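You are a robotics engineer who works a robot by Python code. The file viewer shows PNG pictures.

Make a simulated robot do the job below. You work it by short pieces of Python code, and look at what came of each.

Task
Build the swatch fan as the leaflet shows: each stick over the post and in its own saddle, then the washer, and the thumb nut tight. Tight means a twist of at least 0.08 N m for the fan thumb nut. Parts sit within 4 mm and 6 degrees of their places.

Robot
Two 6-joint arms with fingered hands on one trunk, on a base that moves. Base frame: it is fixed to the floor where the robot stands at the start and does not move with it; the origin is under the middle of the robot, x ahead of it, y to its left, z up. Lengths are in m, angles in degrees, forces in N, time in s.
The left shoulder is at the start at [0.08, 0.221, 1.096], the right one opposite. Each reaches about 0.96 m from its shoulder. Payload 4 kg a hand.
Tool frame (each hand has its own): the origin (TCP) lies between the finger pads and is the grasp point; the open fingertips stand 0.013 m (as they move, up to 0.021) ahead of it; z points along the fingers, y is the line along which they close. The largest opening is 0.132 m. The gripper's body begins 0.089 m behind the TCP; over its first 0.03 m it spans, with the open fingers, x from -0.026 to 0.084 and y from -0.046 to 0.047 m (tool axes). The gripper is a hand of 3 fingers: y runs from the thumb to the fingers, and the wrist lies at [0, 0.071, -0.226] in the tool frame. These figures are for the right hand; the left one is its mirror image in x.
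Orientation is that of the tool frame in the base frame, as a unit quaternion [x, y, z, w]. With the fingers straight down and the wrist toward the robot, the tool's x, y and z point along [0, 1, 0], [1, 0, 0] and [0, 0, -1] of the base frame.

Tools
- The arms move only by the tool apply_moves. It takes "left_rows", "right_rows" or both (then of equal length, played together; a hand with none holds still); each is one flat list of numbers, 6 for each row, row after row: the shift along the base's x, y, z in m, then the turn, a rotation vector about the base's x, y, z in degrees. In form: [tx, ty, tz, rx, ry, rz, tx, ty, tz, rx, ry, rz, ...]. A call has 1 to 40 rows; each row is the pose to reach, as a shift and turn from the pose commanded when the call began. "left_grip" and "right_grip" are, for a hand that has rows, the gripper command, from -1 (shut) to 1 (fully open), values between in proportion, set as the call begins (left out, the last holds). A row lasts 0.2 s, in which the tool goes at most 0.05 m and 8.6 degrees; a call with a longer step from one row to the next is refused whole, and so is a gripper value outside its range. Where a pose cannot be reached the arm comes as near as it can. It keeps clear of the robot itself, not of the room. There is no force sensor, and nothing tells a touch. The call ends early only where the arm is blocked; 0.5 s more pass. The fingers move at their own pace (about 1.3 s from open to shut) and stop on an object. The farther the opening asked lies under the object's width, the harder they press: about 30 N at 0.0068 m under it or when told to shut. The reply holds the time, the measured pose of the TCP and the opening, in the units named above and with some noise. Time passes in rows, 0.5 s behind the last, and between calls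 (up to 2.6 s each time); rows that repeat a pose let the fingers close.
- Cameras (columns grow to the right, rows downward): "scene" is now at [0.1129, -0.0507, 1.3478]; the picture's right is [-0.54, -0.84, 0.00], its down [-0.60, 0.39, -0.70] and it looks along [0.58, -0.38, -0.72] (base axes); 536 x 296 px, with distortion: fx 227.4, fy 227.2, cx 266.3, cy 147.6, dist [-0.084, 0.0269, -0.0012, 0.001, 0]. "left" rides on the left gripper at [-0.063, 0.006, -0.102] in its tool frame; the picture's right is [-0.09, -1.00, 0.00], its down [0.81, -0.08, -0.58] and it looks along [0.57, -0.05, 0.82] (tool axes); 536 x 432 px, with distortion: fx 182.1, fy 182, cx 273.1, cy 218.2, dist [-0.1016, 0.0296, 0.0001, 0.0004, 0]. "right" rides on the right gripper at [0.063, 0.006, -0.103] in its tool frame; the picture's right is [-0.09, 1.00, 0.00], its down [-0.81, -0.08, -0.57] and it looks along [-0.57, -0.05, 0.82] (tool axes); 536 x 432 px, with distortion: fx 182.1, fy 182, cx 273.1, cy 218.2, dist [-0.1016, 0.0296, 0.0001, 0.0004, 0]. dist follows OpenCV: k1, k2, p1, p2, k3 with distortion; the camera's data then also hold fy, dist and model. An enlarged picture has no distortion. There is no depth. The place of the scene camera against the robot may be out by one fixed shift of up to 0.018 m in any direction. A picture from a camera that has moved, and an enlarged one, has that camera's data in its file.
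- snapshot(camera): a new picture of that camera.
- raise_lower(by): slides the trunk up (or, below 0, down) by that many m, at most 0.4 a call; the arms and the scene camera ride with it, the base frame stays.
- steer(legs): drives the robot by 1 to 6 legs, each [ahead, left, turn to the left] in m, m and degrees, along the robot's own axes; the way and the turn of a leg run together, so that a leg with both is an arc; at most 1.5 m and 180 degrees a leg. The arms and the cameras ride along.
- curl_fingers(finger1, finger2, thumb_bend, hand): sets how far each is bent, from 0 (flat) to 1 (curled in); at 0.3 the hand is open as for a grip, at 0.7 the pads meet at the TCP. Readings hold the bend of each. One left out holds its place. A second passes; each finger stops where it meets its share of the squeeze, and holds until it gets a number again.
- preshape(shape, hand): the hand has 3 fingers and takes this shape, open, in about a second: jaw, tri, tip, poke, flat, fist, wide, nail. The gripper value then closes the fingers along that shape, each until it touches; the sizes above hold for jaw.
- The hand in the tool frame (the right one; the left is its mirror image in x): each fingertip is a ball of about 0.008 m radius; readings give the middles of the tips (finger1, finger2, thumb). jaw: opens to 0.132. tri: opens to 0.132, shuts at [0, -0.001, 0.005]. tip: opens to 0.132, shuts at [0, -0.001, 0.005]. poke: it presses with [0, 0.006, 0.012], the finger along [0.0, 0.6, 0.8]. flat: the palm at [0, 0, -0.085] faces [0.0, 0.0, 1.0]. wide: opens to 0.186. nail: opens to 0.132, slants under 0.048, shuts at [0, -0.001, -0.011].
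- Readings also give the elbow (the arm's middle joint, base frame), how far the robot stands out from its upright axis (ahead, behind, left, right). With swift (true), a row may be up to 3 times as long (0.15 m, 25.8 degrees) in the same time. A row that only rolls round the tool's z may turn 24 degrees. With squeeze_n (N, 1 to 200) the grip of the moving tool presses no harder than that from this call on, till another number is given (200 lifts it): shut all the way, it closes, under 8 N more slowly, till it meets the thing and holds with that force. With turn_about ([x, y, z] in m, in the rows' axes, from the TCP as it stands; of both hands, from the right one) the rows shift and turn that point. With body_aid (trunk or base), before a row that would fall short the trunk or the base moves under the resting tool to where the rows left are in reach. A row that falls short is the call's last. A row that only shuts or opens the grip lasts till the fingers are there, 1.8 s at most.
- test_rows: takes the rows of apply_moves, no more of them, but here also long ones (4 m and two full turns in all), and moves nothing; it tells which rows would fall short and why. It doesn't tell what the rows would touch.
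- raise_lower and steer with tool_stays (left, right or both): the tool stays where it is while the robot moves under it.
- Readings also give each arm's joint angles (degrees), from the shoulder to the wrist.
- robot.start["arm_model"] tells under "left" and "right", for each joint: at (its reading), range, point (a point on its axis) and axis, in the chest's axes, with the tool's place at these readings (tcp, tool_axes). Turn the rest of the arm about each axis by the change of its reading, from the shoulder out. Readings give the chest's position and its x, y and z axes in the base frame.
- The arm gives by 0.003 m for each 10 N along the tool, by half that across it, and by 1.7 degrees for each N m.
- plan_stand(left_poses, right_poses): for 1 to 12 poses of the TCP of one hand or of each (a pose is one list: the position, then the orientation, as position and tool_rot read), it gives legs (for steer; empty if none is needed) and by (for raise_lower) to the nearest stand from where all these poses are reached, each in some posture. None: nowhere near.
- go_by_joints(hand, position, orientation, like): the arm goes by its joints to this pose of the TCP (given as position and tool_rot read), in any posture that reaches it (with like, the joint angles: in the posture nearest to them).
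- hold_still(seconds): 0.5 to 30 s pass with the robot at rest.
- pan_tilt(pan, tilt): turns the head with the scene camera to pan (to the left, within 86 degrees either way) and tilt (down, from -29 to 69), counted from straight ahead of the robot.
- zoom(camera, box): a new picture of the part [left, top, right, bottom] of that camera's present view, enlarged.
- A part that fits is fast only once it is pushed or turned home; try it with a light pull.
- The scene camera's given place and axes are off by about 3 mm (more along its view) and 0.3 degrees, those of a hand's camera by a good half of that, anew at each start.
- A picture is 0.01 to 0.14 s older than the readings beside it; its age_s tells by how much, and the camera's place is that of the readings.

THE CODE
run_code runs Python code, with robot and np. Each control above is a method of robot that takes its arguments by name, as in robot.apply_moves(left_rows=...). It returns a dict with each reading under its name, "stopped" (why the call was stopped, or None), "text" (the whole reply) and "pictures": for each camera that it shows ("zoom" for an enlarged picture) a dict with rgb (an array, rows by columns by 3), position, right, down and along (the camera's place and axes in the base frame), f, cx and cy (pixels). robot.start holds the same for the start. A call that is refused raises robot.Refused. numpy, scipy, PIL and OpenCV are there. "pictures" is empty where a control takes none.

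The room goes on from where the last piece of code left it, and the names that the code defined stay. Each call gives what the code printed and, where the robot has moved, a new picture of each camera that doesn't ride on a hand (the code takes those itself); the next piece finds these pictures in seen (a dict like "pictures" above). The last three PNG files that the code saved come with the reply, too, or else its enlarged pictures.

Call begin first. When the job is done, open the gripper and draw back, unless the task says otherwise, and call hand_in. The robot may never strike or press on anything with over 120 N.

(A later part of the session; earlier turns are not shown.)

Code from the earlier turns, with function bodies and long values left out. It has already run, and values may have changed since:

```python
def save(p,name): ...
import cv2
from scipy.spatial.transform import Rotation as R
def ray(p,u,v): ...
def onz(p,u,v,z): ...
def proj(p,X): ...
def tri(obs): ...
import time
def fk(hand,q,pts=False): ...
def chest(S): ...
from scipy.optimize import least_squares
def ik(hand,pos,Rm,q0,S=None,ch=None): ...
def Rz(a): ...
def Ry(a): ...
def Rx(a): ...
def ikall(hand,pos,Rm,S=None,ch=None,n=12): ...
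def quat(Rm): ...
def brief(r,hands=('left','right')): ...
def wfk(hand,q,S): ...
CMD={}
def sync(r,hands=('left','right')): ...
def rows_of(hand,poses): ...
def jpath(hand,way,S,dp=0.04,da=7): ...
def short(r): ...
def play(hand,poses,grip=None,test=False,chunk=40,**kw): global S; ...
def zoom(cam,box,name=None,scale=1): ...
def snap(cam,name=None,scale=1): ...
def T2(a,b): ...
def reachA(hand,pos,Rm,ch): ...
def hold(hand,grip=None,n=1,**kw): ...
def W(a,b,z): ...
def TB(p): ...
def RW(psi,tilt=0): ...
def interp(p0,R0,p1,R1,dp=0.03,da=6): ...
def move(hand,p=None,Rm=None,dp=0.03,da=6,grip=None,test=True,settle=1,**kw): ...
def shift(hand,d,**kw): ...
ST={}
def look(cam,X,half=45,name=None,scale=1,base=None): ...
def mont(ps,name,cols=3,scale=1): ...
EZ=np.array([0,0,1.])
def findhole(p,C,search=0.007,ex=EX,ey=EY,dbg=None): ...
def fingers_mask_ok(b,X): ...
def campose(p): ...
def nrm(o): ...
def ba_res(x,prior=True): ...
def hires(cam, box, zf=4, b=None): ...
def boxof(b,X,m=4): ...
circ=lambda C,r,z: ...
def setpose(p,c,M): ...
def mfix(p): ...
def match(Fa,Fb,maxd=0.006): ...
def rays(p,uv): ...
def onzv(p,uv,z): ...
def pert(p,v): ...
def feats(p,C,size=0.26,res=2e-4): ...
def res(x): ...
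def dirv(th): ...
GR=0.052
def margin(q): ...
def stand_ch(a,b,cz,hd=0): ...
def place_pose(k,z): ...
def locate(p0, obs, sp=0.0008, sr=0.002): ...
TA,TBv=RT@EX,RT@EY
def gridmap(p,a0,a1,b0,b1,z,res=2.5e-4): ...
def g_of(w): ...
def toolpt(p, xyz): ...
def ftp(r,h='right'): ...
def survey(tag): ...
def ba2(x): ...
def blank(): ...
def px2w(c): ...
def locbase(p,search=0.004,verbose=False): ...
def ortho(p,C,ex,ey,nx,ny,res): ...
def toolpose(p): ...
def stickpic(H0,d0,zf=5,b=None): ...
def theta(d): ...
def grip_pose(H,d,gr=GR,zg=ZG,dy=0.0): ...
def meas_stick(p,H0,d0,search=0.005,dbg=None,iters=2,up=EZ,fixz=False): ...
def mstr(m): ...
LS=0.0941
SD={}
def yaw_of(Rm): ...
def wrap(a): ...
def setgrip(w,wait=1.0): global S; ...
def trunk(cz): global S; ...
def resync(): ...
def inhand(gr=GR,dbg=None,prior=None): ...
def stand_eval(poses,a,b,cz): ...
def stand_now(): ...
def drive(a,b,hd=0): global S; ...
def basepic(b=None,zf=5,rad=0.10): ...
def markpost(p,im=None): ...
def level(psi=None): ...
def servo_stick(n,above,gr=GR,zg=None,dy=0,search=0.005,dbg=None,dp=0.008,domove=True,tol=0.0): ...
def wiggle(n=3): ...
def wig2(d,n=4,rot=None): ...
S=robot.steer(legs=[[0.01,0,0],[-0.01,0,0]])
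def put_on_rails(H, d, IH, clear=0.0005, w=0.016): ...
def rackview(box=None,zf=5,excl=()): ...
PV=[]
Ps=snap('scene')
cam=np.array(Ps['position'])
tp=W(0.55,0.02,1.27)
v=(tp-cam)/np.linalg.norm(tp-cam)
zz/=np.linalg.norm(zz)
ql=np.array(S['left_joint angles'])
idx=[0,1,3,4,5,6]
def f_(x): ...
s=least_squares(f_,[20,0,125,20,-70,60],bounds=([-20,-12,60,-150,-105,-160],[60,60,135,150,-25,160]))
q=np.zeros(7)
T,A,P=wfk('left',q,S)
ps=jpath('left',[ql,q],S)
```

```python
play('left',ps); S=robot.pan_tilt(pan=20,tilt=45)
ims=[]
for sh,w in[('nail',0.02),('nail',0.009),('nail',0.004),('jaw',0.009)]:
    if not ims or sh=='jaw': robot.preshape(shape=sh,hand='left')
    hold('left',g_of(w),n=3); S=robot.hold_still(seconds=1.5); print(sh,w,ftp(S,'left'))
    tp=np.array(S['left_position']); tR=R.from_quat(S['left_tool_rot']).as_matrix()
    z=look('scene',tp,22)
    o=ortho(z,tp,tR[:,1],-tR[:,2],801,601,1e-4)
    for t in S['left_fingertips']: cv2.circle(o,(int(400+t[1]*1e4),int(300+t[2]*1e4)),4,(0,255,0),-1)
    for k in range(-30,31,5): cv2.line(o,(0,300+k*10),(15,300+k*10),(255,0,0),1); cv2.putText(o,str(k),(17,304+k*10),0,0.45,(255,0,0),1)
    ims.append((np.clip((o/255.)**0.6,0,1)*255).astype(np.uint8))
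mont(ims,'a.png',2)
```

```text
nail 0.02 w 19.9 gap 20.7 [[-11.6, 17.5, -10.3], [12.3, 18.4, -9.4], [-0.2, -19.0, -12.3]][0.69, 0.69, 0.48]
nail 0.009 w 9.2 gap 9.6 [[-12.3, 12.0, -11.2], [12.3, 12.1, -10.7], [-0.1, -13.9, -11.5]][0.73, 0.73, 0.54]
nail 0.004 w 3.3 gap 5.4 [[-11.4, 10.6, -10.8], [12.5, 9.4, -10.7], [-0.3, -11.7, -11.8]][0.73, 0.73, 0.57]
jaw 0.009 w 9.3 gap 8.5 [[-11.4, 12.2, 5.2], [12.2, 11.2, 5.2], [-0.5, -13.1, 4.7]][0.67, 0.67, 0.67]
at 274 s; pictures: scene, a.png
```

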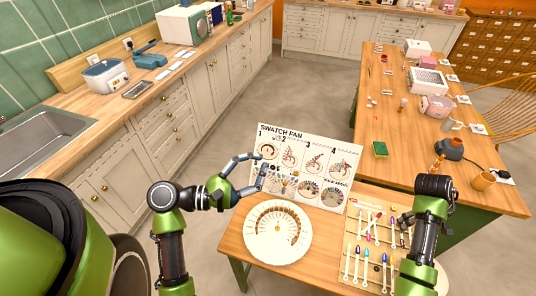

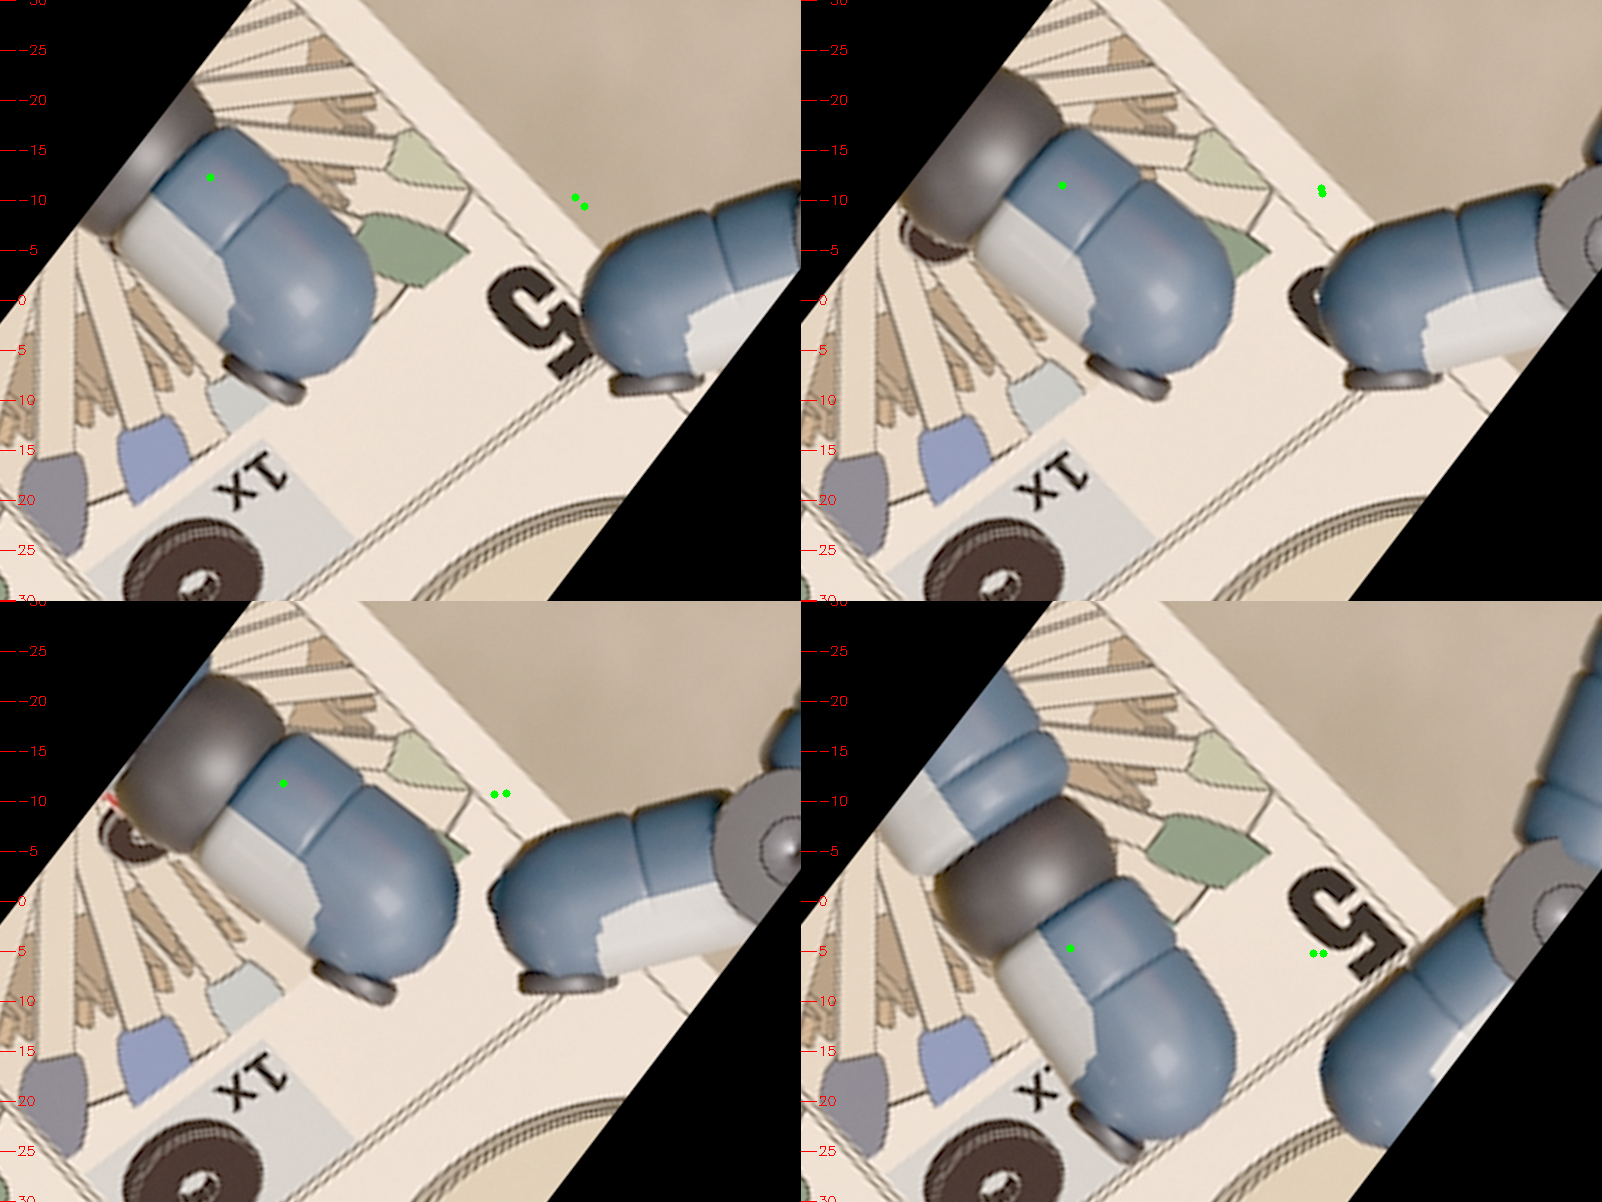

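```python
blank()
sync(S,('left',)); qcur=np.array(S['left_joint angles']); QPARK=np.array([25,-12,0,131,0,-75,0])
play('left',jpath('left',[qcur,QPARK],S),test=True); S=robot.pan_tilt(pan=-5,tilt=62)
robot.preshape(shape='nail',hand='right'); r=setgrip(0.010,1.5); print(ftp(r))
ZN=-0.00325
gp,gR=grip_pose(*SD['Lilac'],zg=ZN)
move('right',gp+EZ*0.10,gR); move('right',gp+EZ*0.025,gR,settle=2)
dbg=[]
servo_stick('Lilac',0.010,zg=ZN); servo_stick('Lilac',0.0,zg=ZN,dp=0.004); servo_stick('Lilac',0.0,zg=ZN,dp=0.004,tol=0.0004); servo_stick('Lilac',0.0,zg=ZN,domove=False,dbg=dbg)
z0=zoom('right',[230,170,330,250])
r=hold('right',-1,n=10,squeeze_n=4); print(ftp(r))
PN=(np.array([GR,0,ZN]),np.array([-1.,0,0]))
IH=inhand(dbg=dbg,prior=PN)
r=shift('right',[0,0,0.005],dp=0.002,settle=2); print(ftp(r)); IH=inhand(dbg=dbg,prior=PN)
z1=zoom('right',[230,170,330,250])
mont(dbg,'a.png',2,0.5); mont([z0,z1],'b.png',2)
```

```text
w 9.3 gap 11.1 [[11.8, 13.7, -10.4], [-11.6, 13.7, -10.0], [0.1, -13.7, -11.4]][0.72, 0.72, 0.54]
  H [ 0.515  -0.4099  0.8182] th 0.93 L 94.14 w 8.96 hd 6.02 n 79 off -0.05 sc 93 | err tool [ 1.21 -1.09 12.77] rot [-0.01  0.1   0.14]
  H [ 0.5155 -0.4104  0.8182] th 0.98 L 94.09 w 8.98 hd 6.05 n 79 off -0.05 sc 96 | err tool [-1.12 -0.99  9.56] rot [ 0.08  0.12 -0.33]
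  H [ 0.5155 -0.4096  0.8187] th 0.89 L 94.08 w 8.94 hd 6.06 n 58 off -0.06 sc 92 | err tool [1.1  0.78 0.82] rot [ 0.11 -0.05  0.21]
  H [ 0.516  -0.4099  0.8187] th 0.86 L 94.10 w 8.96 hd 6.01 n 73 off -0.02 sc 79 | err tool [-0.12 -0.55 -0.15] rot [ 0.06 -0.02  0.21]
w 0.0 gap 0.1 [[11.7, 9.2, -10.6], [-12.4, 8.4, -9.7], [0.0, -7.6, -11.6]][0.74, 0.74, 0.59]
  in hand: hole [51.93 -1.46 -3.42] yaw -0.33 w 9.01 hd 5.97 n 39 off -0.12
w 0.0 gap 0.1 [[11.7, 9.2, -10.6], [-12.4, 8.4, -9.7], [0.0, -7.6, -11.6]][0.74, 0.74, 0.59]
  in hand: hole [51.88 -1.53 -3.02] yaw -0.29 w 9.07 hd 5.96 n 39 off -0.13
at 293 s; pictures: scene, n.png, a.png, b.png
```

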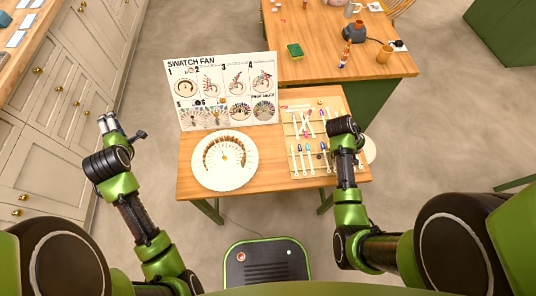

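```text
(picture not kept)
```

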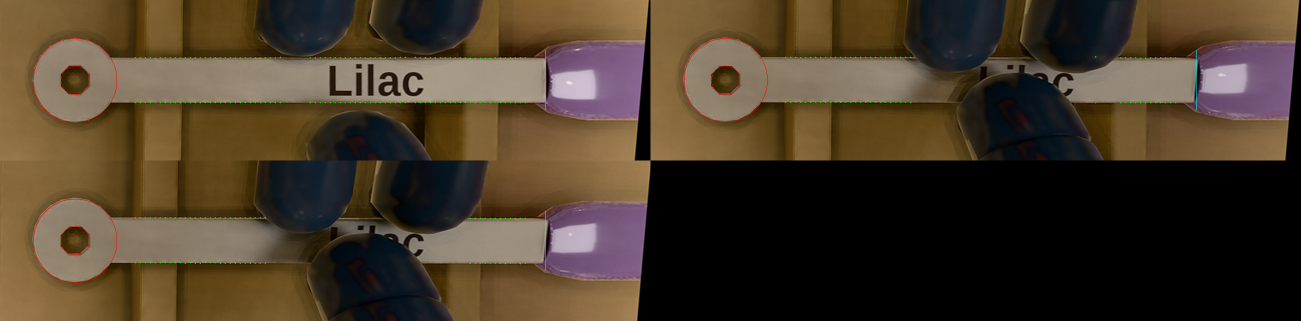

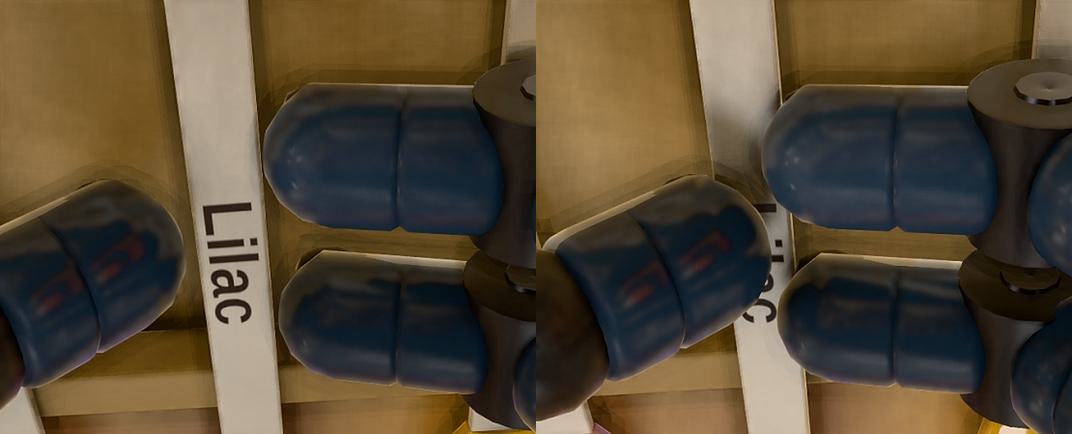

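```python
dbg=[]
shift('right',[0,0,0.003],dp=0.002)
def st_():
    global S
    S=robot.steer(legs=[[0.01,0,0],[-0.01,0,0]]); sync(S); return S
for name,f in[('z',lambda:wig2(EZ*0.012)),('x',lambda:wig2(TA*0.012)),('z',lambda:wig2(EZ*0.03)),('yaw',lambda:wig2(EZ*0.008,rot=Rz(5))),('z',lambda:wig2(EZ*0.03,8)),('steer',st_),('z',lambda:wig2(EZ*0.03,8)),('steer',st_)]:
    r=f(); print(name,ftp(r)); IH=inhand(dbg=dbg,prior=PN)
mont(dbg,'a.png',2,0.5)
```

```text
z w 0.0 gap -0.2 [[12.0, 7.0, -10.7], [-11.6, 7.3, -11.2], [-0.4, -9.0, -11.8]][0.74, 0.74, 0.59]
  in hand: hole [52.1  -1.56 -4.39] yaw -0.54 w 8.94 hd 5.86 n 40 off -0.14
x w 0.0 gap 0.2 [[12.1, 8.2, -9.9], [-11.7, 9.1, -9.6], [-0.2, -7.9, -10.8]][0.74, 0.74, 0.59]
  in hand: hole [52.19 -1.25 -4.43] yaw -0.55 w 8.90 hd 5.84 n 38 off -0.07
z w 0.0 gap 1.8 [[12.1, 8.2, -9.9], [-11.7, 9.1, -9.6], [0.3, -9.4, -11.0]][0.74, 0.74, 0.59]
  in hand: hole [51.97 -1.76 -3.54] yaw -0.26 w 8.99 hd 5.89 n 38 off -0.13
yaw w 0.0 gap 1.8 [[12.1, 8.2, -9.9], [-11.7, 9.1, -9.6], [0.3, -9.4, -11.0]][0.74, 0.74, 0.59]
  in hand: hole [51.95 -1.77 -3.42] yaw -0.24 w 9.00 hd 5.94 n 38 off -0.11
z w 0.0 gap 0.9 [[12.1, 8.2, -9.9], [-11.7, 9.1, -9.6], [0.1, -8.6, -11.1]][0.74, 0.74, 0.59]
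  in hand: hole [51.79 -1.57 -3.06] yaw -0.28 w 9.05 hd 5.95 n 37 off -0.09
steer w 0.0 gap 0.9 [[12.1, 8.2, -9.9], [-11.7, 9.1, -9.6], [0.1, -8.6, -11.1]][0.74, 0.74, 0.59]
  in hand: hole [51.78 -1.58 -3.05] yaw -0.28 w 9.05 hd 5.96 n 37 off -0.10
z w 0.0 gap 0.3 [[12.1, 8.2, -9.9], [-11.7, 9.1, -9.6], [-0.3, -8.0, -12.4]][0.74, 0.74, 0.59]
  in hand: hole [51.83 -1.42 -4.12] yaw -0.50 w 8.95 hd 5.89 n 39 off -0.14
steer w 0.0 gap 0.1 [[12.1, 8.2, -9.9], [-11.7, 9.1, -9.6], [0.2, -7.7, -11.2]][0.74, 0.74, 0.59]
  in hand: hole [51.79 -1.41 -3.76] yaw -0.41 w 8.98 hd 5.86 n 38 off -0.08
at 325 s; pictures: scene, a.png
```

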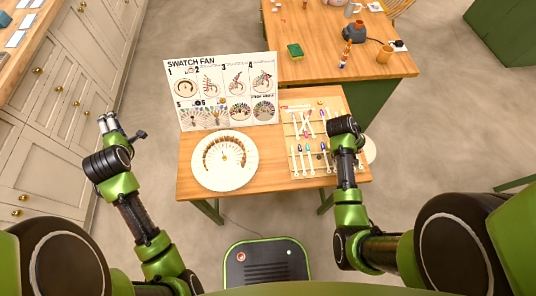

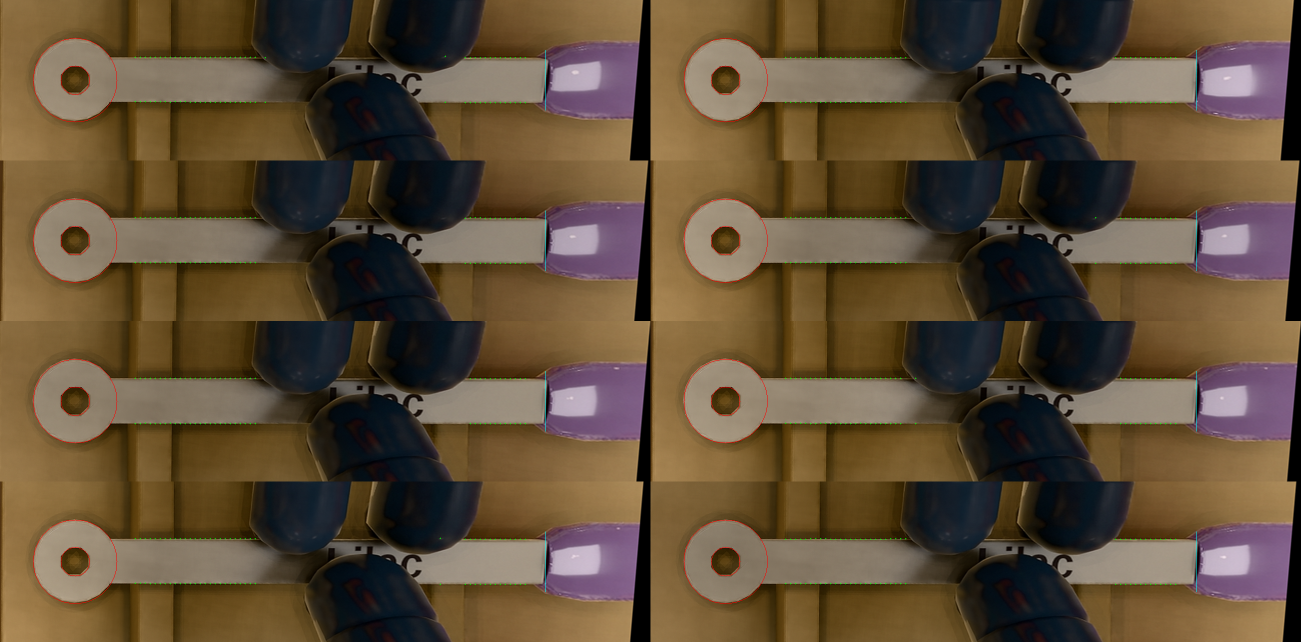

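```python
blank(); t0=time.time()
def shake(prior,n=10):
    global IH
    for i in range(n):
        p0,R0=CMD['right']; ps=[]
        for k in range(1,41):
            s_=np.sin(np.pi*k/20)**2; ps.append((p0+EZ*0.02*s_+TA*0.008*np.sin(np.pi*k/10)+TBv*0.004*np.sin(np.pi*k/5),Rz(3*np.sin(np.pi*k/10))@R0))
        ps[-1]=(p0,R0); r=play('right',ps); ft=np.array(r['right_fingertips'])*1e3
        print('t%.0f'%r['time_s'],ft[:,1:].round(1).ravel(),end=''); IH=inhand(prior=prior)
shake(PN,10); print(time.time()-t0)
```

```text
t334 [  9.1  -8.1   9.5  -8.4  -7.9 -11.9]  in hand: hole [51.77 -0.95 -3.27] yaw -0.27 w 8.91 hd 6.01 n 37 off -0.02
t342 [  8.7 -10.3   7.4 -10.2  -7.9 -11.9]  in hand: hole [51.81 -1.16 -3.99] yaw -0.45 w 8.96 hd 5.92 n 37 off -0.07
t351 [  8.   -9.3   7.4 -10.2  -7.9 -11.9]  in hand: hole [51.8  -1.42 -3.91] yaw -0.40 w 8.96 hd 5.87 n 38 off -0.15
t360 [  9.  -10.6   9.2 -10.1  -7.9 -11.9]  in hand: hole [51.61 -1.45 -2.87] yaw -0.13 w 9.09 hd 5.94 n 37 off -0.07
t368 [  9.  -10.6   7.3  -9.9  -7.9 -10.9]  in hand: hole [51.68 -1.3  -3.01] yaw -0.35 w 9.00 hd 5.86 n 38 off -0.17
t376 [  9.  -10.6   7.3  -9.9  -7.9 -10.9]  in hand: hole [51.69 -1.23 -3.07] yaw -0.39 w 8.99 hd 5.86 n 37 off -0.16
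t385 [  9.  -10.6   7.3  -9.9  -7.9 -10.9]  in hand: hole [51.69 -1.22 -3.1 ] yaw -0.41 w 8.99 hd 5.86 n 38 off -0.17
t393 [  9.  -10.6   7.3  -9.9  -7.9 -10.9]  in hand: hole [51.7  -1.23 -3.12] yaw -0.40 w 8.98 hd 5.90 n 38 off -0.19
t402 [  9.  -10.6   9.3  -8.9  -6.7 -13.1]  in hand: hole [51.66 -0.46 -3.64] yaw -0.28 w 8.94 hd 6.01 n 37 off -0.01
t410 [  9.  -10.6   7.8 -10.7  -7.8 -11. ]  in hand: hole [51.73 -1.11 -3.42] yaw -0.48 w 8.99 hd 5.89 n 38 off -0.13
114.06062173843384
at 410 s; pictures: scene, n.png
```

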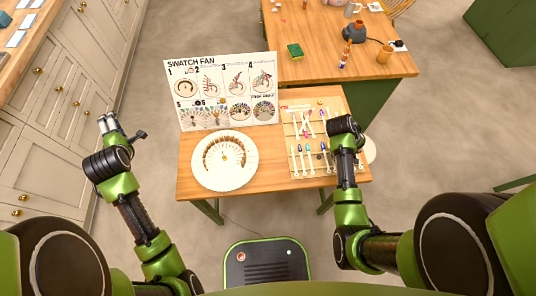

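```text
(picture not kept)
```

```python
blank()
tp,Rm=put_on_rails(ST['Lilac'][0],dirv(0.3),IH,clear=0.0008)
move('right',tp+EZ*0.004,Rm,dp=0.004); move('right',tp,Rm,dp=0.002,settle=2); IH=inhand(prior=PN)
r=setgrip(0.010); print(ftp(r)); IH=inhand(prior=PN)
shift('right',[0,0,0.025],dp=0.005); SD['Lilac']=[ST['Lilac'][0].copy(),dirv(0.3)]; servo_stick('Lilac',0.02,domove=False)
ms=[meas_stick(p,W(0.7005,-0.2645,0.8208),dirv(-31),fixz=True) for p in PV[:1]]
print(mstr(ms[0]))
def g2w(px,py): return W(0.76-(py-499)*2e-4,-0.31-(px-549)*2e-4,0.8208)
for nm,a,b in[('hole',(321,797),(325,798)),('bnd_l',(548,382),(546,381)),('bnd_r',(583,406),(585,405)),('tip',(657,231),(657,230))]:
    X,e=tri([(PV[0],*proj(PV[0],g2w(*a))[0]),(PV[1],*proj(PV[1],g2w(*b))[0])]); print(nm,TB(X),np.array(e)*1e3)
```

```text
in hand: hole [51.67 -0.77 -3.21] yaw -0.51 w 8.97 hd 6.04 n 39 off -0.04
w 10.1 gap 10.2 [[11.6, 12.7, -10.6], [-13.0, 12.8, -10.4], [0.1, -13.8, -11.9]][0.72, 0.72, 0.54]
  in hand: hole [51.48 -1.1  -3.84] yaw -0.36 w 8.99 hd 5.99 n 78 off -0.04
  H [ 0.5135 -0.4107  0.8184] th 0.61 L 94.09 w 8.99 hd 6.05 n 79 off -0.01 sc 95 | err tool [-0.23 -1.7  -1.31] rot [-0.11 -0.01  0.32]
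H [ 0.7002 -0.2643  0.8208] th -31.02 L 94.58 w 8.98 hd 6.48 n 76 off 0.03 sc 137
hole [ 0.7005 -0.2642  0.8195] [0.1013 0.1013]
bnd_l [ 0.783  -0.3097  0.8215] [0.0059 0.0059]
bnd_r [ 0.779  -0.3169  0.8203] [0.1673 0.1673]
tip [ 0.8136 -0.3316  0.8209] [0.0736 0.0736]
at 416 s; pictures: scene, n.png
```

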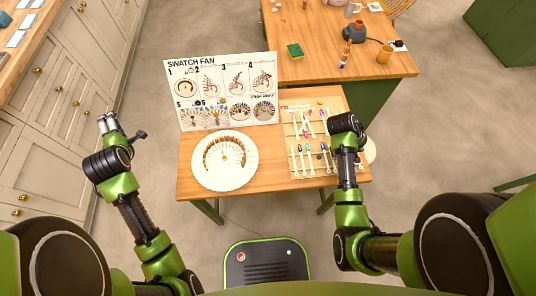

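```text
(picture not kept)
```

```python
blank()
SD['Garnet']=[W(0.7004,-0.2642,0.8205),dirv(-31)]
gp,gR=grip_pose(*SD['Garnet'],gr=0.034,zg=ZN); gp2,gR2=grip_pose(W(0.6738,-0.346,0.8183),dirv(0),gr=0.034,zg=ZN)
def fm(qs): return [None if q is None else q[idx].round(0).astype(int).tolist() for q in qs]
for a,b in[(0.11,-0.07),(0.11,0.05),(0.13,0.12)]:
    for cz in(1.42,1.46):
        print(a,b,cz,fm(stand_eval([(gp,gR),(gp+EZ*.04,gR),(gp2,gR2)],a,b,cz)))
def Ra(ang): return R.from_rotvec(TA*np.radians(ang)).as_matrix()
Hh=W(0.65,-0.346,0.87)
for a,b in[(0.11,-0.25),(0.11,-0.33),(0.13,-0.40)]:
    for cz in(1.38,1.44):
        ch=stand_ch(a,b,cz); print(a,b,cz)
        print('  R',fm([reachA('right',Hh+TA*0.034+EZ*dz,Ra(l)@RW(90),ch) for l,dz in[(0,-0.055),(0,0),(45,0)]]))
        print('  L',fm([reachA('left',Hh+TA*0.073+EZ*dz,Ra(l)@RW(90),ch) for l,dz in[(-45,0.03),(-45,0),(0,0),(35,0),(35,-0.055)]]))
```

```text
0.11 -0.07 1.42 [[-7, 36, 43, -32, -104, -53], [-7, 34, 54, -33, -112, -58], [-2, 23, 65, -40, -90, -88]]
0.11 -0.07 1.46 [[-7, 43, 23, -31, -93, -47], [-7, 36, 43, -32, -104, -53], [-2, 24, 56, -40, -84, -83]]
0.11 0.05 1.42 [[5, 36, 44, -36, -98, -63], [5, 34, 54, -37, -105, -68], [11, 25, 62, -40, -80, -97]]
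0.11 0.05 1.46 [[5, 42, 26, -35, -88, -56], [5, 36, 44, -36, -98, -63], [11, 27, 52, -41, -74, -92]]
0.13 0.12 1.42 [[12, 33, 48, -38, -96, -70], [12, 32, 58, -38, -102, -75], [19, 25, 62, -39, -76, -103]]
0.13 0.12 1.46 [[12, 38, 34, -38, -87, -64], [12, 33, 48, -38, -96, -70], [19, 26, 52, -40, -69, -98]]
0.11 -0.25 1.38
  R [[-21, 24, 69, -39, -107, -76], [-21, 25, 78, -41, -114, -82], [-2, 19, 85, 5, -103, -87]]
  L [[-11, 27, 59, 86, -78, 88], [-11, 29, 52, 87, -78, 82], [-25, 35, 61, 36, -80, 113], [-36, 61, 12, 4, -70, 125], None]
0.11 -0.25 1.44
  R [[-21, 26, 57, -37, -98, -69], [-21, 25, 68, -38, -106, -75], [-2, 18, 75, 5, -93, -88]]
  L [[-11, 31, 42, 88, -78, 75], [-11, 37, 27, 91, -78, 64], [-25, 36, 49, 38, -71, 107], None, None]
0.11 -0.33 1.38
  R [[-29, 31, 59, -36, -108, -67], None, [-11, 20, 83, 5, -102, -78]]
  L [[-3, 25, 62, 85, -87, 88], [-3, 27, 55, 85, -86, 83], [-17, 29, 70, 38, -87, 110], [-30, 41, 50, 4, -89, 120], [-30, 44, 36, 5, -77, 119]]
0.11 -0.33 1.44
  R [[-29, 34, 43, -34, -98, -59], [-29, 31, 58, -36, -107, -66], [-11, 20, 73, 5, -92, -79]]
  L [[-3, 29, 47, 86, -86, 76], [-3, 33, 34, 87, -85, 68], [-17, 30, 60, 39, -79, 103], [-30, 45, 34, 5, -76, 119], None]
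0.13 -0.4 1.38
  R [[-36, 36, 51, -33, -109, -59], None, [-19, 20, 83, 5, -101, -70]]
  L [[5, 22, 68, 85, -95, 90], [5, 23, 62, 85, -94, 84], [-11, 23, 80, 39, -94, 107], [-25, 31, 68, 5, -97, 115], [-25, 31, 59, 5, -88, 115]]
0.13 -0.4 1.44
  R [[-36, 41, 30, -31, -97, -51], [-36, 36, 50, -33, -109, -58], [-19, 19, 73, 5, -91, -71]]
  L [[5, 24, 54, 84, -94, 78], [5, 27, 44, 84, -93, 71], [-11, 23, 71, 39, -86, 101], [-25, 31, 57, 5, -87, 115], [-25, 34, 43, 5, -75, 114]]
at 416 s; pictures: n.png
```

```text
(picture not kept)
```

```python
blank()
shift('right',[0,0,0.015]); 
move('right',W(0.70,-0.33,0.865),RW(85)); move('right',gp+EZ*0.03,gR,settle=2); brief(S,('right',))
dbg=[]; kw=dict(gr=0.034,zg=-0.0029,dy=0.001)
servo_stick('Garnet',0.012,**kw); servo_stick('Garnet',0.003,dp=0.004,**kw); servo_stick('Garnet',0.0,dp=0.002,**kw); servo_stick('Garnet',0.0,domove=False,dbg=dbg,**kw)
mont(dbg,'a.png',1,0.7); zoom('right',[200,120,360,270],'b.png',1.5)
```

```text
right [ 0.5788 -0.5238  0.8467] [0.437 0.899 0.    0.001] w 0.0102 q [-7.5, 33.2, 0.0, 54.0, -32.9, -110.7, -57.5]
t 420.5 stopped None chest [0.0821, -0.1054, 1.4203] [0.0777, -0.1047, -21.4]
  H [ 0.6988 -0.264   0.8222] th -31.12 L 94.11 w 8.94 hd 6.15 n 61 off -0.17 sc 113 | err tool [-0.66  0.52 15.23] rot [0.03 0.1  0.31]
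  H [ 0.6989 -0.2641  0.8221] th -31.08 L 94.10 w 8.93 hd 6.21 n 61 off -0.31 sc 110 | err tool [ 0.29 -0.12  9.86] rot [-0.02  0.07 -0.2 ]
  H [ 0.6991 -0.2641  0.823 ] th -31.07 L 94.10 w 8.92 hd 6.21 n 61 off -0.32 sc 110 | err tool [0.32 0.75 2.59] rot [ 0.01  0.02 -0.19]
  H [ 0.6984 -0.2634  0.8205] th -31.09 L 94.12 w 8.93 hd 6.22 n 60 off -0.24 sc 111 | err tool [ 0.44 -0.95 -0.15] rot [-0.04 -0.04  0.37]
at 423 s; pictures: scene, n.png, a.png, b.png
```

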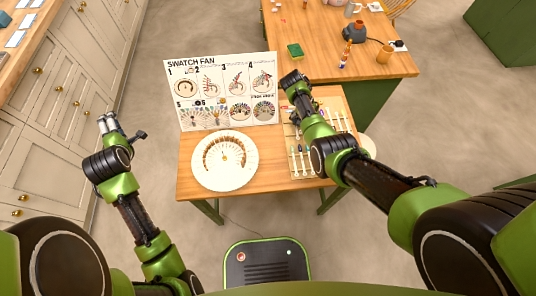

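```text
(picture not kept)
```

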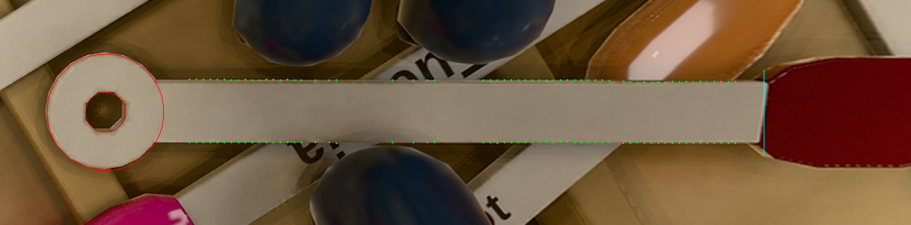

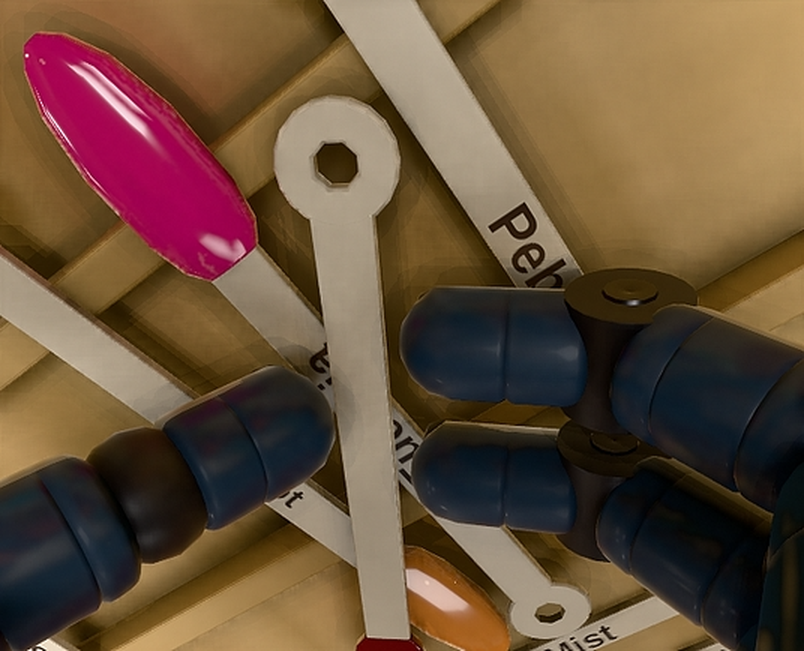

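```python
dbg=[]; kw=dict(gr=0.034,zg=-0.0037,dy=0.001)
servo_stick('Garnet',0.0,dp=0.002,**kw); dl,p=servo_stick('Garnet',0.0,domove=False,dbg=dbg,**kw)
if abs(dl[2])<0.0006:
    r=hold('right',-1,n=10,squeeze_n=4); print(ftp(r))
    PG=(np.array([0.034,0,ZN]),np.array([-1.,0,0]))
    IH=inhand(dbg=dbg,prior=PG)
    r=shift('right',[0,0,0.006],dp=0.002,settle=2); print(ftp(r)); IH=inhand(dbg=dbg,prior=PG)
mont(dbg,'a.png',1,0.7); zoom('right',[200,120,360,270],'b.png',1.5)
```

```text
H [ 0.6984 -0.2634  0.8206] th -31.05 L 94.08 w 8.92 hd 6.18 n 62 off -0.30 sc 107 | err tool [ 0.48 -0.95  0.51] rot [-0.04 -0.04  0.34]
  H [ 0.6994 -0.2653  0.8229] th -31.14 L 94.11 w 8.91 hd 6.11 n 64 off -0.27 sc 101 | err tool [ 0.04 -0.07 -0.78] rot [-0.11  0.02 -0.15]
at 424 s; pictures: scene, a.png, b.png
```

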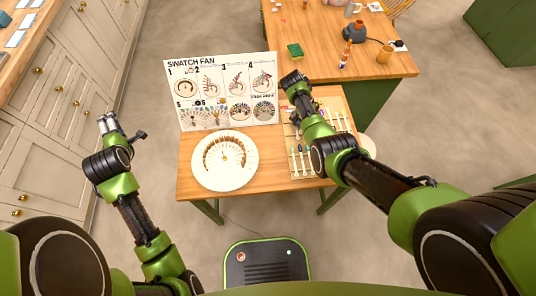

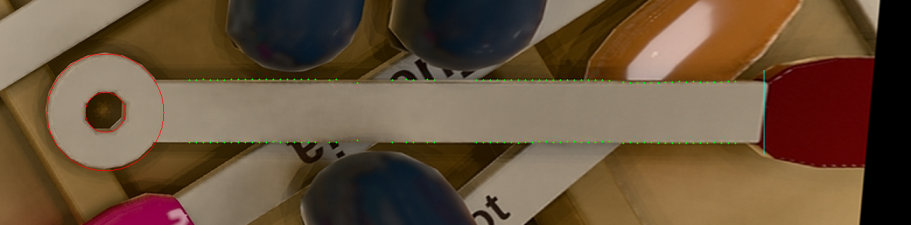

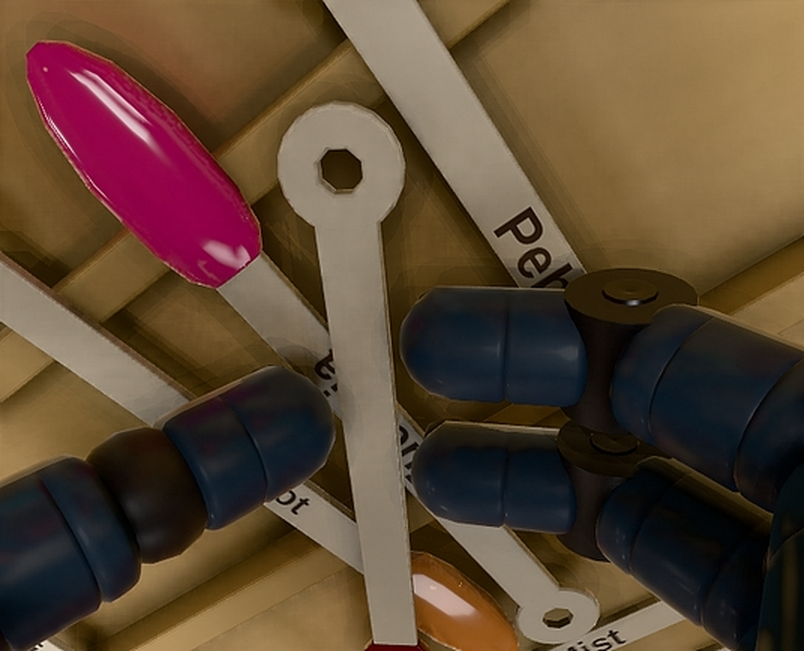

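```python
dbg=[]
r=hold('right',-1,n=10,squeeze_n=4); print(ftp(r))
PG=(np.array([0.034,0,ZN]),np.array([-1.,0,0]))
IH=inhand(dbg=dbg,prior=PG)
r=shift('right',[0,0,0.006],dp=0.002,settle=2); print(ftp(r)); IH=inhand(dbg=dbg,prior=PG)
mont(dbg,'a.png',1,0.7); zoom('right',[200,120,360,270],'b.png',1.5)
```

```text
w 0.3 gap 1.7 [[12.0, 7.9, -11.2], [-11.2, 8.7, -11.5], [1.0, -9.7, -10.8]][0.75, 0.75, 0.59]
  in hand: hole [34.41 -2.41 -5.8 ] yaw -0.00 w 8.72 hd 6.03 n 36 off -0.26
w 0.3 gap -0.5 [[11.4, 7.8, -8.5], [-11.4, 8.2, -9.0], [0.0, -7.8, -11.8]][0.74, 0.74, 0.59]
  in hand: hole [34.48 -1.45 -5.3 ] yaw 0.02 w 8.73 hd 6.15 n 38 off -0.08
at 428 s; pictures: scene, a.png, b.png
```

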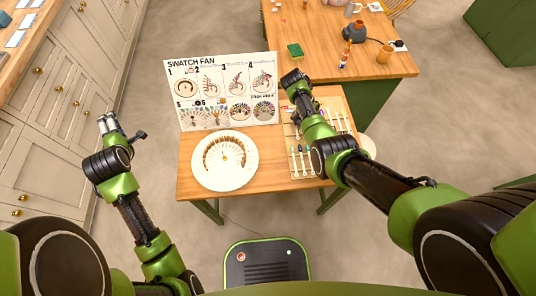

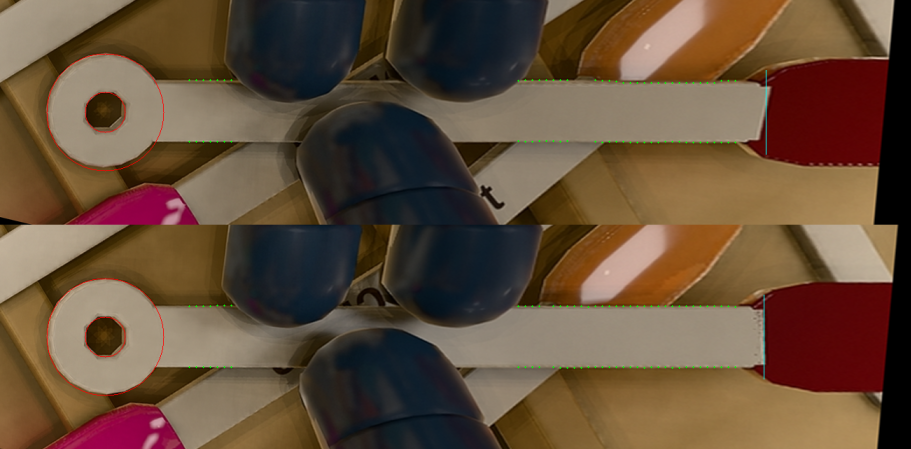

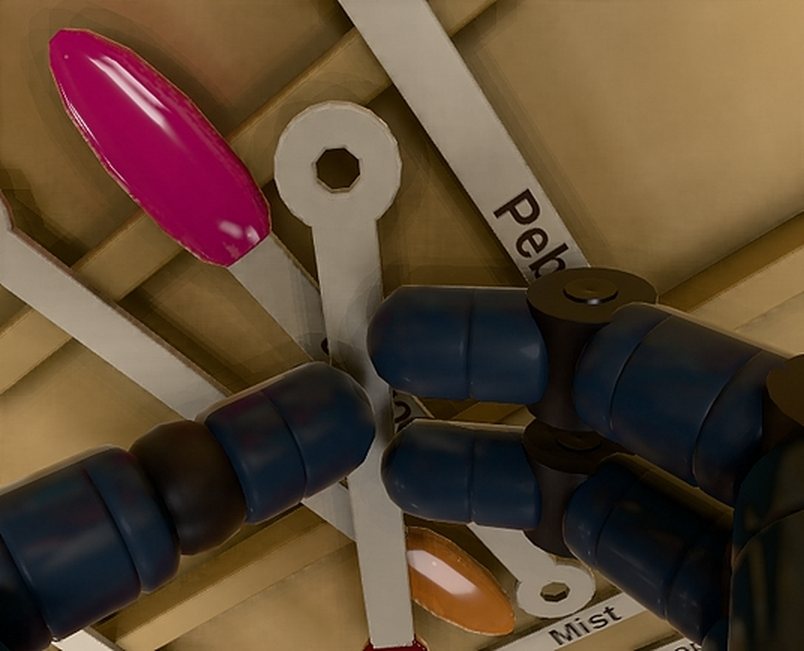

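```python
dbg=[]
shift('right',[0,0,0.006],dp=0.003)
IHg=(np.array([0.0345,-0.00145,-0.003]),np.array([-1.,0,0]))
Ht=W(0.674,-0.349,0.8183)
tp,Rm=put_on_rails(Ht,dirv(0.3),IHg,clear=0.001)
move('right',tp+EZ*0.014,Rm,dp=0.012,da=3); IH=inhand(prior=PG,dbg=dbg)
move('right',tp+EZ*0.003,Rm,dp=0.003); print(S['right_position'][2],tp[2])
move('right',tp,Rm,dp=0.002,settle=2); print(S['right_position'][2],tp[2]); IH=inhand(prior=PG,dbg=dbg)
r=setgrip(0.010); print(ftp(r)); IH=inhand(prior=PG,dbg=dbg)
shift('right',[0,0,0.03],dp=0.005); SD['Garnet']=[Ht,dirv(0.3)]; servo_stick('Garnet',0.02,domove=False,dbg=dbg,gr=0.034)
mont(dbg,'a.png',2,0.5); zoom('right',[150,80,400,280],'b.png',1.5)
```

```text
in hand: hole [34.27 -2.41 -5.38] yaw 0.24 w 8.86 hd 5.98 n 38 off -0.18
0.8187 0.8163
0.8159 0.8163
  in hand: hole [33.76 -2.52 -3.71] yaw 0.22 w 8.98 hd 6.07 n 39 off -0.13
w 8.4 gap 10.8 [[11.8, 12.9, -9.7], [-12.5, 13.2, -9.8], [0.3, -14.0, -11.6]][0.72, 0.72, 0.54]
  in hand: hole [33.75 -2.67 -2.84] yaw 0.27 w 8.93 hd 6.09 n 74 off -0.08
  H [ 0.6748 -0.3491  0.8178] th 0.64 L 94.09 w 8.98 hd 6.28 n 79 off -0.09 sc 93 | err tool [-0.82 -1.96  4.38] rot [ 0.18  0.05 -0.36]
at 438 s; pictures: scene, a.png, b.png
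```

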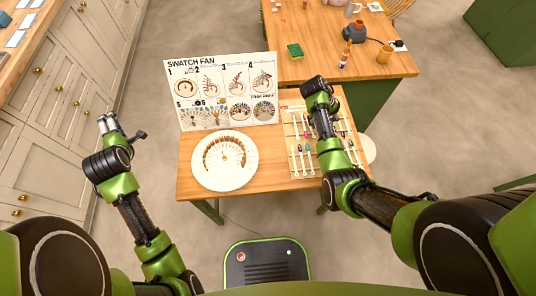

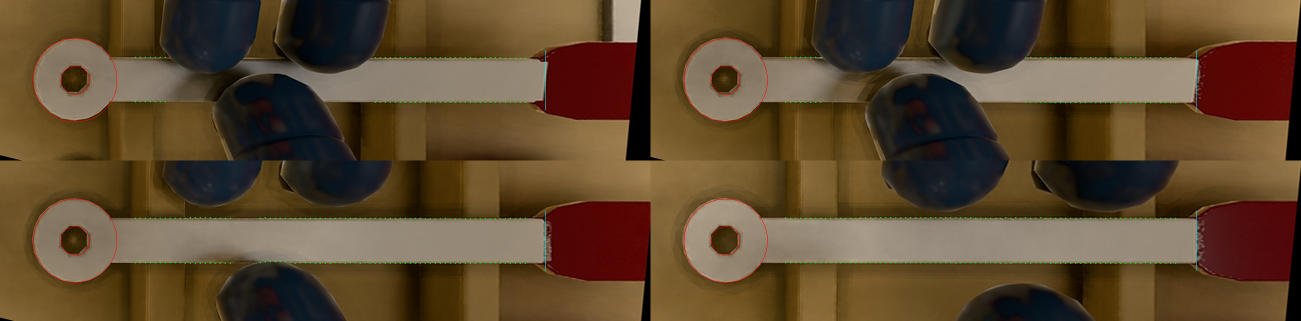

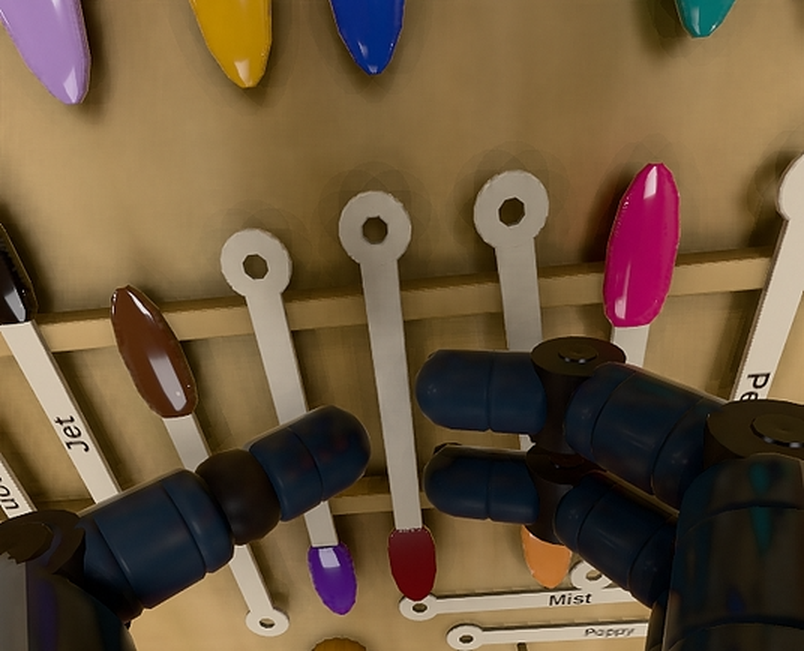

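```python
blank()
move('right',W(0.68,-0.30,0.93),RW(100))
drive(0.11,-0.32); trunk(1.39); brief(S)
ql=np.array(S['left_joint angles'])
LW=W(0.70,-0.20,0.99)
qt=reachA('left',LW,Ra(-45)@RW(90),chest(S)); print(qt)
ps=jpath('left',[ql,qt],S); print(np.array([TB(p) for p,_ in ps]))
for s_ in np.linspace(0,1,5):
    T,A,P=wfk('left',ql+(qt-ql)*s_,S); print(TB(P[3]),TB(P[5]))
print(robot.test_rows(left_rows=rows_of('left',ps))['text'])
```

```text
stand [ 0.109 -0.319 -0.1  ]
left [ 0.635  -0.1273  1.0547] [0.509 0.541 0.487 0.459] w 0.0093 q [25.7, -12.6, 0.0, 131.2, 0.9, -74.4, -1.0]
right [ 0.4404 -0.7543  0.8992] [ 0.091  0.996  0.    -0.002] w 0.0084 q [-7.8, 17.2, 0.0, 92.6, -41.2, -103.4, -105.2]
t 443.3 stopped None chest [-0.0093, -0.339, 1.3927] [-0.013, -0.337, -21.1]
[  12.0934   22.6288    0.       79.9476   87.6227 -102.8152  101.8657]
[[ 0.6469  0.1028  1.0439]
 [ 0.6599  0.0946  1.0298]
 [ 0.6722  0.085   1.0158]
 [ 0.6837  0.074   1.0021]
 [ 0.6942  0.0615  0.9889]
 [ 0.7037  0.0475  0.9766]
 [ 0.712   0.0321  0.9652]
 [ 0.7191  0.0154  0.9551]
 [ 0.7248 -0.0025  0.9465]
 [ 0.7291 -0.0213  0.9397]
 [ 0.732  -0.0409  0.9348]
 [ 0.7334 -0.0609  0.9319]
 [ 0.7333 -0.0811  0.9313]
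 [ 0.7319 -0.101   0.9329]
 [ 0.7291 -0.1205  0.9369]
 [ 0.7251 -0.1392  0.9432]
 [ 0.72   -0.1568  0.9518]
 [ 0.714  -0.173   0.9626]
 [ 0.7073 -0.1874  0.9754]
 [ 0.7    -0.2     0.99  ]
 [ 0.7    -0.2     0.99  ]]
[ 0.1496 -0.1185  1.0186] [0.4366 0.0193 1.1494]
[ 0.2021 -0.0942  1.0162] [0.5045 0.0295 1.1245]
[ 0.2568 -0.0763  1.0227] [0.5724 0.0313 1.1079]
[ 0.3119 -0.0655  1.038 ] [0.6383 0.0246 1.0997]
[ 0.3653 -0.0617  1.0616] [0.6999 0.0095 1.0996]
every row is in reach
left fingertips at the last pose, as now bent (base frame): [[0.595, -0.437, 0.978], [0.572, -0.428, 0.978], [0.577, -0.449, 0.996]]
at 443 s; pictures: scene, n.png
```

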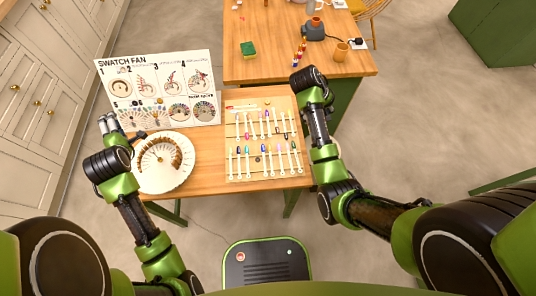

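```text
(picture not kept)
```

```python
def roll_of(p,m,up=EZ):
    H,d=m['H'],m['d']; ex=np.cross(d,up); res=5e-5
    o=ortho(p,H+d*LS,ex,d,201,161,res).astype(np.float32); f=cv2.GaussianBlur(o,(0,0),1.5); ys=[];xs=[]
    for i in range(35,166,10):
        prof=f[::-1,i-4:i+5].mean(1); wh=np.median(prof[:25],0); dd=(wh-prof).max(1); j=int(np.argmax(dd>25))
        if j>0: xs.append((i-100)*res); ys.append((j-80+(25-dd[j])/(dd[j]-dd[j-1]))*res)
    sl=np.median([(ys[i]-ys[j])/(xs[i]-xs[j]) for i in range(len(xs)) for j in range(i-4)])
    v=H+d*LS-np.array(p['position']); t=(v@d)/-(v@up)
    return float(np.degrees(np.arctan(sl/t)))  # >0: right edge (thumb side) higher
def inhand(gr=GR,dbg=None,prior=None,b=None):
    b=b or snap('right'); tp,tR=toolpose(mfix(b))
    h0,d0=(np.array([gr,-0.0013,ZN]),np.array([-1.,0,0])) if prior is None else prior
    H=tp+tR@h0; d=tR@d0; p=stickpic(H,d,b=b); tp,tR=toolpose(p)
    m=meas_stick(p,H,d,0.006,dbg,up=-tR[:,2])
    h=tR.T@(m['H']-tp); dt=tR.T@m['d']
    try: ro=roll_of(p,m,-tR[:,2])
    except Exception: ro=float('nan')
    print('  in hand: hole',(h*1e3).round(2),'yaw %.2f roll %.1f'%(np.degrees(np.arctan2(dt[1],-dt[0])),ro),'w %.2f hd %.2f n %d off %.2f'%(m['w']*1e3,m['hd']*1e3,m['n'],m['off']*1e3))
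    return h,dt
kw=dict(gr=0.033,zg=-0.0031,dy=0.0013)
gp,gR=grip_pose(*SD['Garnet'],**kw)
move('right',gp+EZ*0.06,gR); move('right',gp+EZ*0.022,gR,settle=2); brief(S,('right',))
dbg=[]
def descend(n,kw,dbg=None,tol=0.0005):
    servo_stick(n,0.010,**kw); servo_stick(n,0.002,dp=0.004,**kw); servo_stick(n,0.0,dp=0.002,**kw)
    for i in range(3):
        dl,p=servo_stick(n,0.0,domove=False,dbg=dbg if i==0 else None,**kw)
        e=RW(theta(SD[n][1])+90).T@dl
        if abs(e[2])<tol and abs(e[1])<0.0012 and abs(e[0])<0.002: return True
        if abs(e[1])<0.0012 and abs(e[0])<0.002: dl=dl*[0,0,1]
        move('right',CMD['right'][0]+dl*0.7,dp=0.002,settle=2)
    return False
ok=descend('Garnet',kw,dbg); print(ok)
if ok:
    r=hold('right',-1,n=10,squeeze_n=4); print(ftp(r))
    PG=(np.array([0.033,-0.0013,ZN]),np.array([-1.,0,0])); IH=inhand(dbg=dbg,prior=PG)
    r=shift('right',[0,0,0.008],dp=0.002,settle=2); print(ftp(r)); IH=inhand(dbg=dbg,prior=PG)
mont(dbg,'a.png',1,0.6)
```

```text
right [ 0.5375 -0.5781  0.8362] [ 0.176  0.984  0.002 -0.001] w 0.0085 q [-27.2, 33.0, 0.0, 57.5, -36.8, -106.9, -69.5]
t 446.3 stopped None chest [-0.0069, -0.3383, 1.3913] [-0.013, -0.337, -21.1]
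  H [ 0.6734 -0.3494  0.8198] th 0.70 L 94.12 w 8.92 hd 6.21 n 79 off -0.11 sc 97 | err tool [ 1.42 -0.94  9.93] rot [ 0.18 -0.13  0.1 ]
  H [ 0.6734 -0.3492  0.8177] th 0.58 L 94.11 w 8.97 hd 6.26 n 79 off -0.07 sc 100 | err tool [0.81 0.02 9.3 ] rot [ 0.2  -0.16  0.14]
  H [ 0.6729 -0.3491  0.8192] th 0.57 L 94.08 w 8.96 hd 6.27 n 74 off -0.13 sc 98 | err tool [-0.24 -1.22  0.63] rot [-0.    0.2  -0.26]
  H [ 0.6732 -0.3495  0.8186] th 0.58 L 94.08 w 8.96 hd 6.29 n 79 off -0.09 sc 100 | err tool [ 0.41 -0.    1.04] rot [0.01 0.   0.24]
  H [ 0.6741 -0.3497  0.8191] th 0.65 L 94.11 w 8.95 hd 6.30 n 79 off -0.10 sc 101 | err tool [0.31 0.14 0.09] rot [-0.09  0.13  0.25]
True
w 0.2 gap -7.0 [[11.2, 5.4, -12.4], [-12.1, 5.3, -10.7], [-0.6, -4.0, -13.0]][0.76, 0.76, 0.61]
  in hand: hole [33.14  3.06 -2.93] yaw -2.87 roll -0.1 w 8.90 hd 6.28 n 33 off -0.11
w 0.2 gap -7.0 [[11.2, 5.4, -12.4], [-12.1, 5.3, -10.7], [-0.6, -4.0, -13.0]][0.76, 0.76, 0.61]
  in hand: hole [32.02  3.14  4.98] yaw -2.94 roll -0.0 w 8.91 hd 6.23 n 30 off -0.05
at 454 s; pictures: scene, a.png
```

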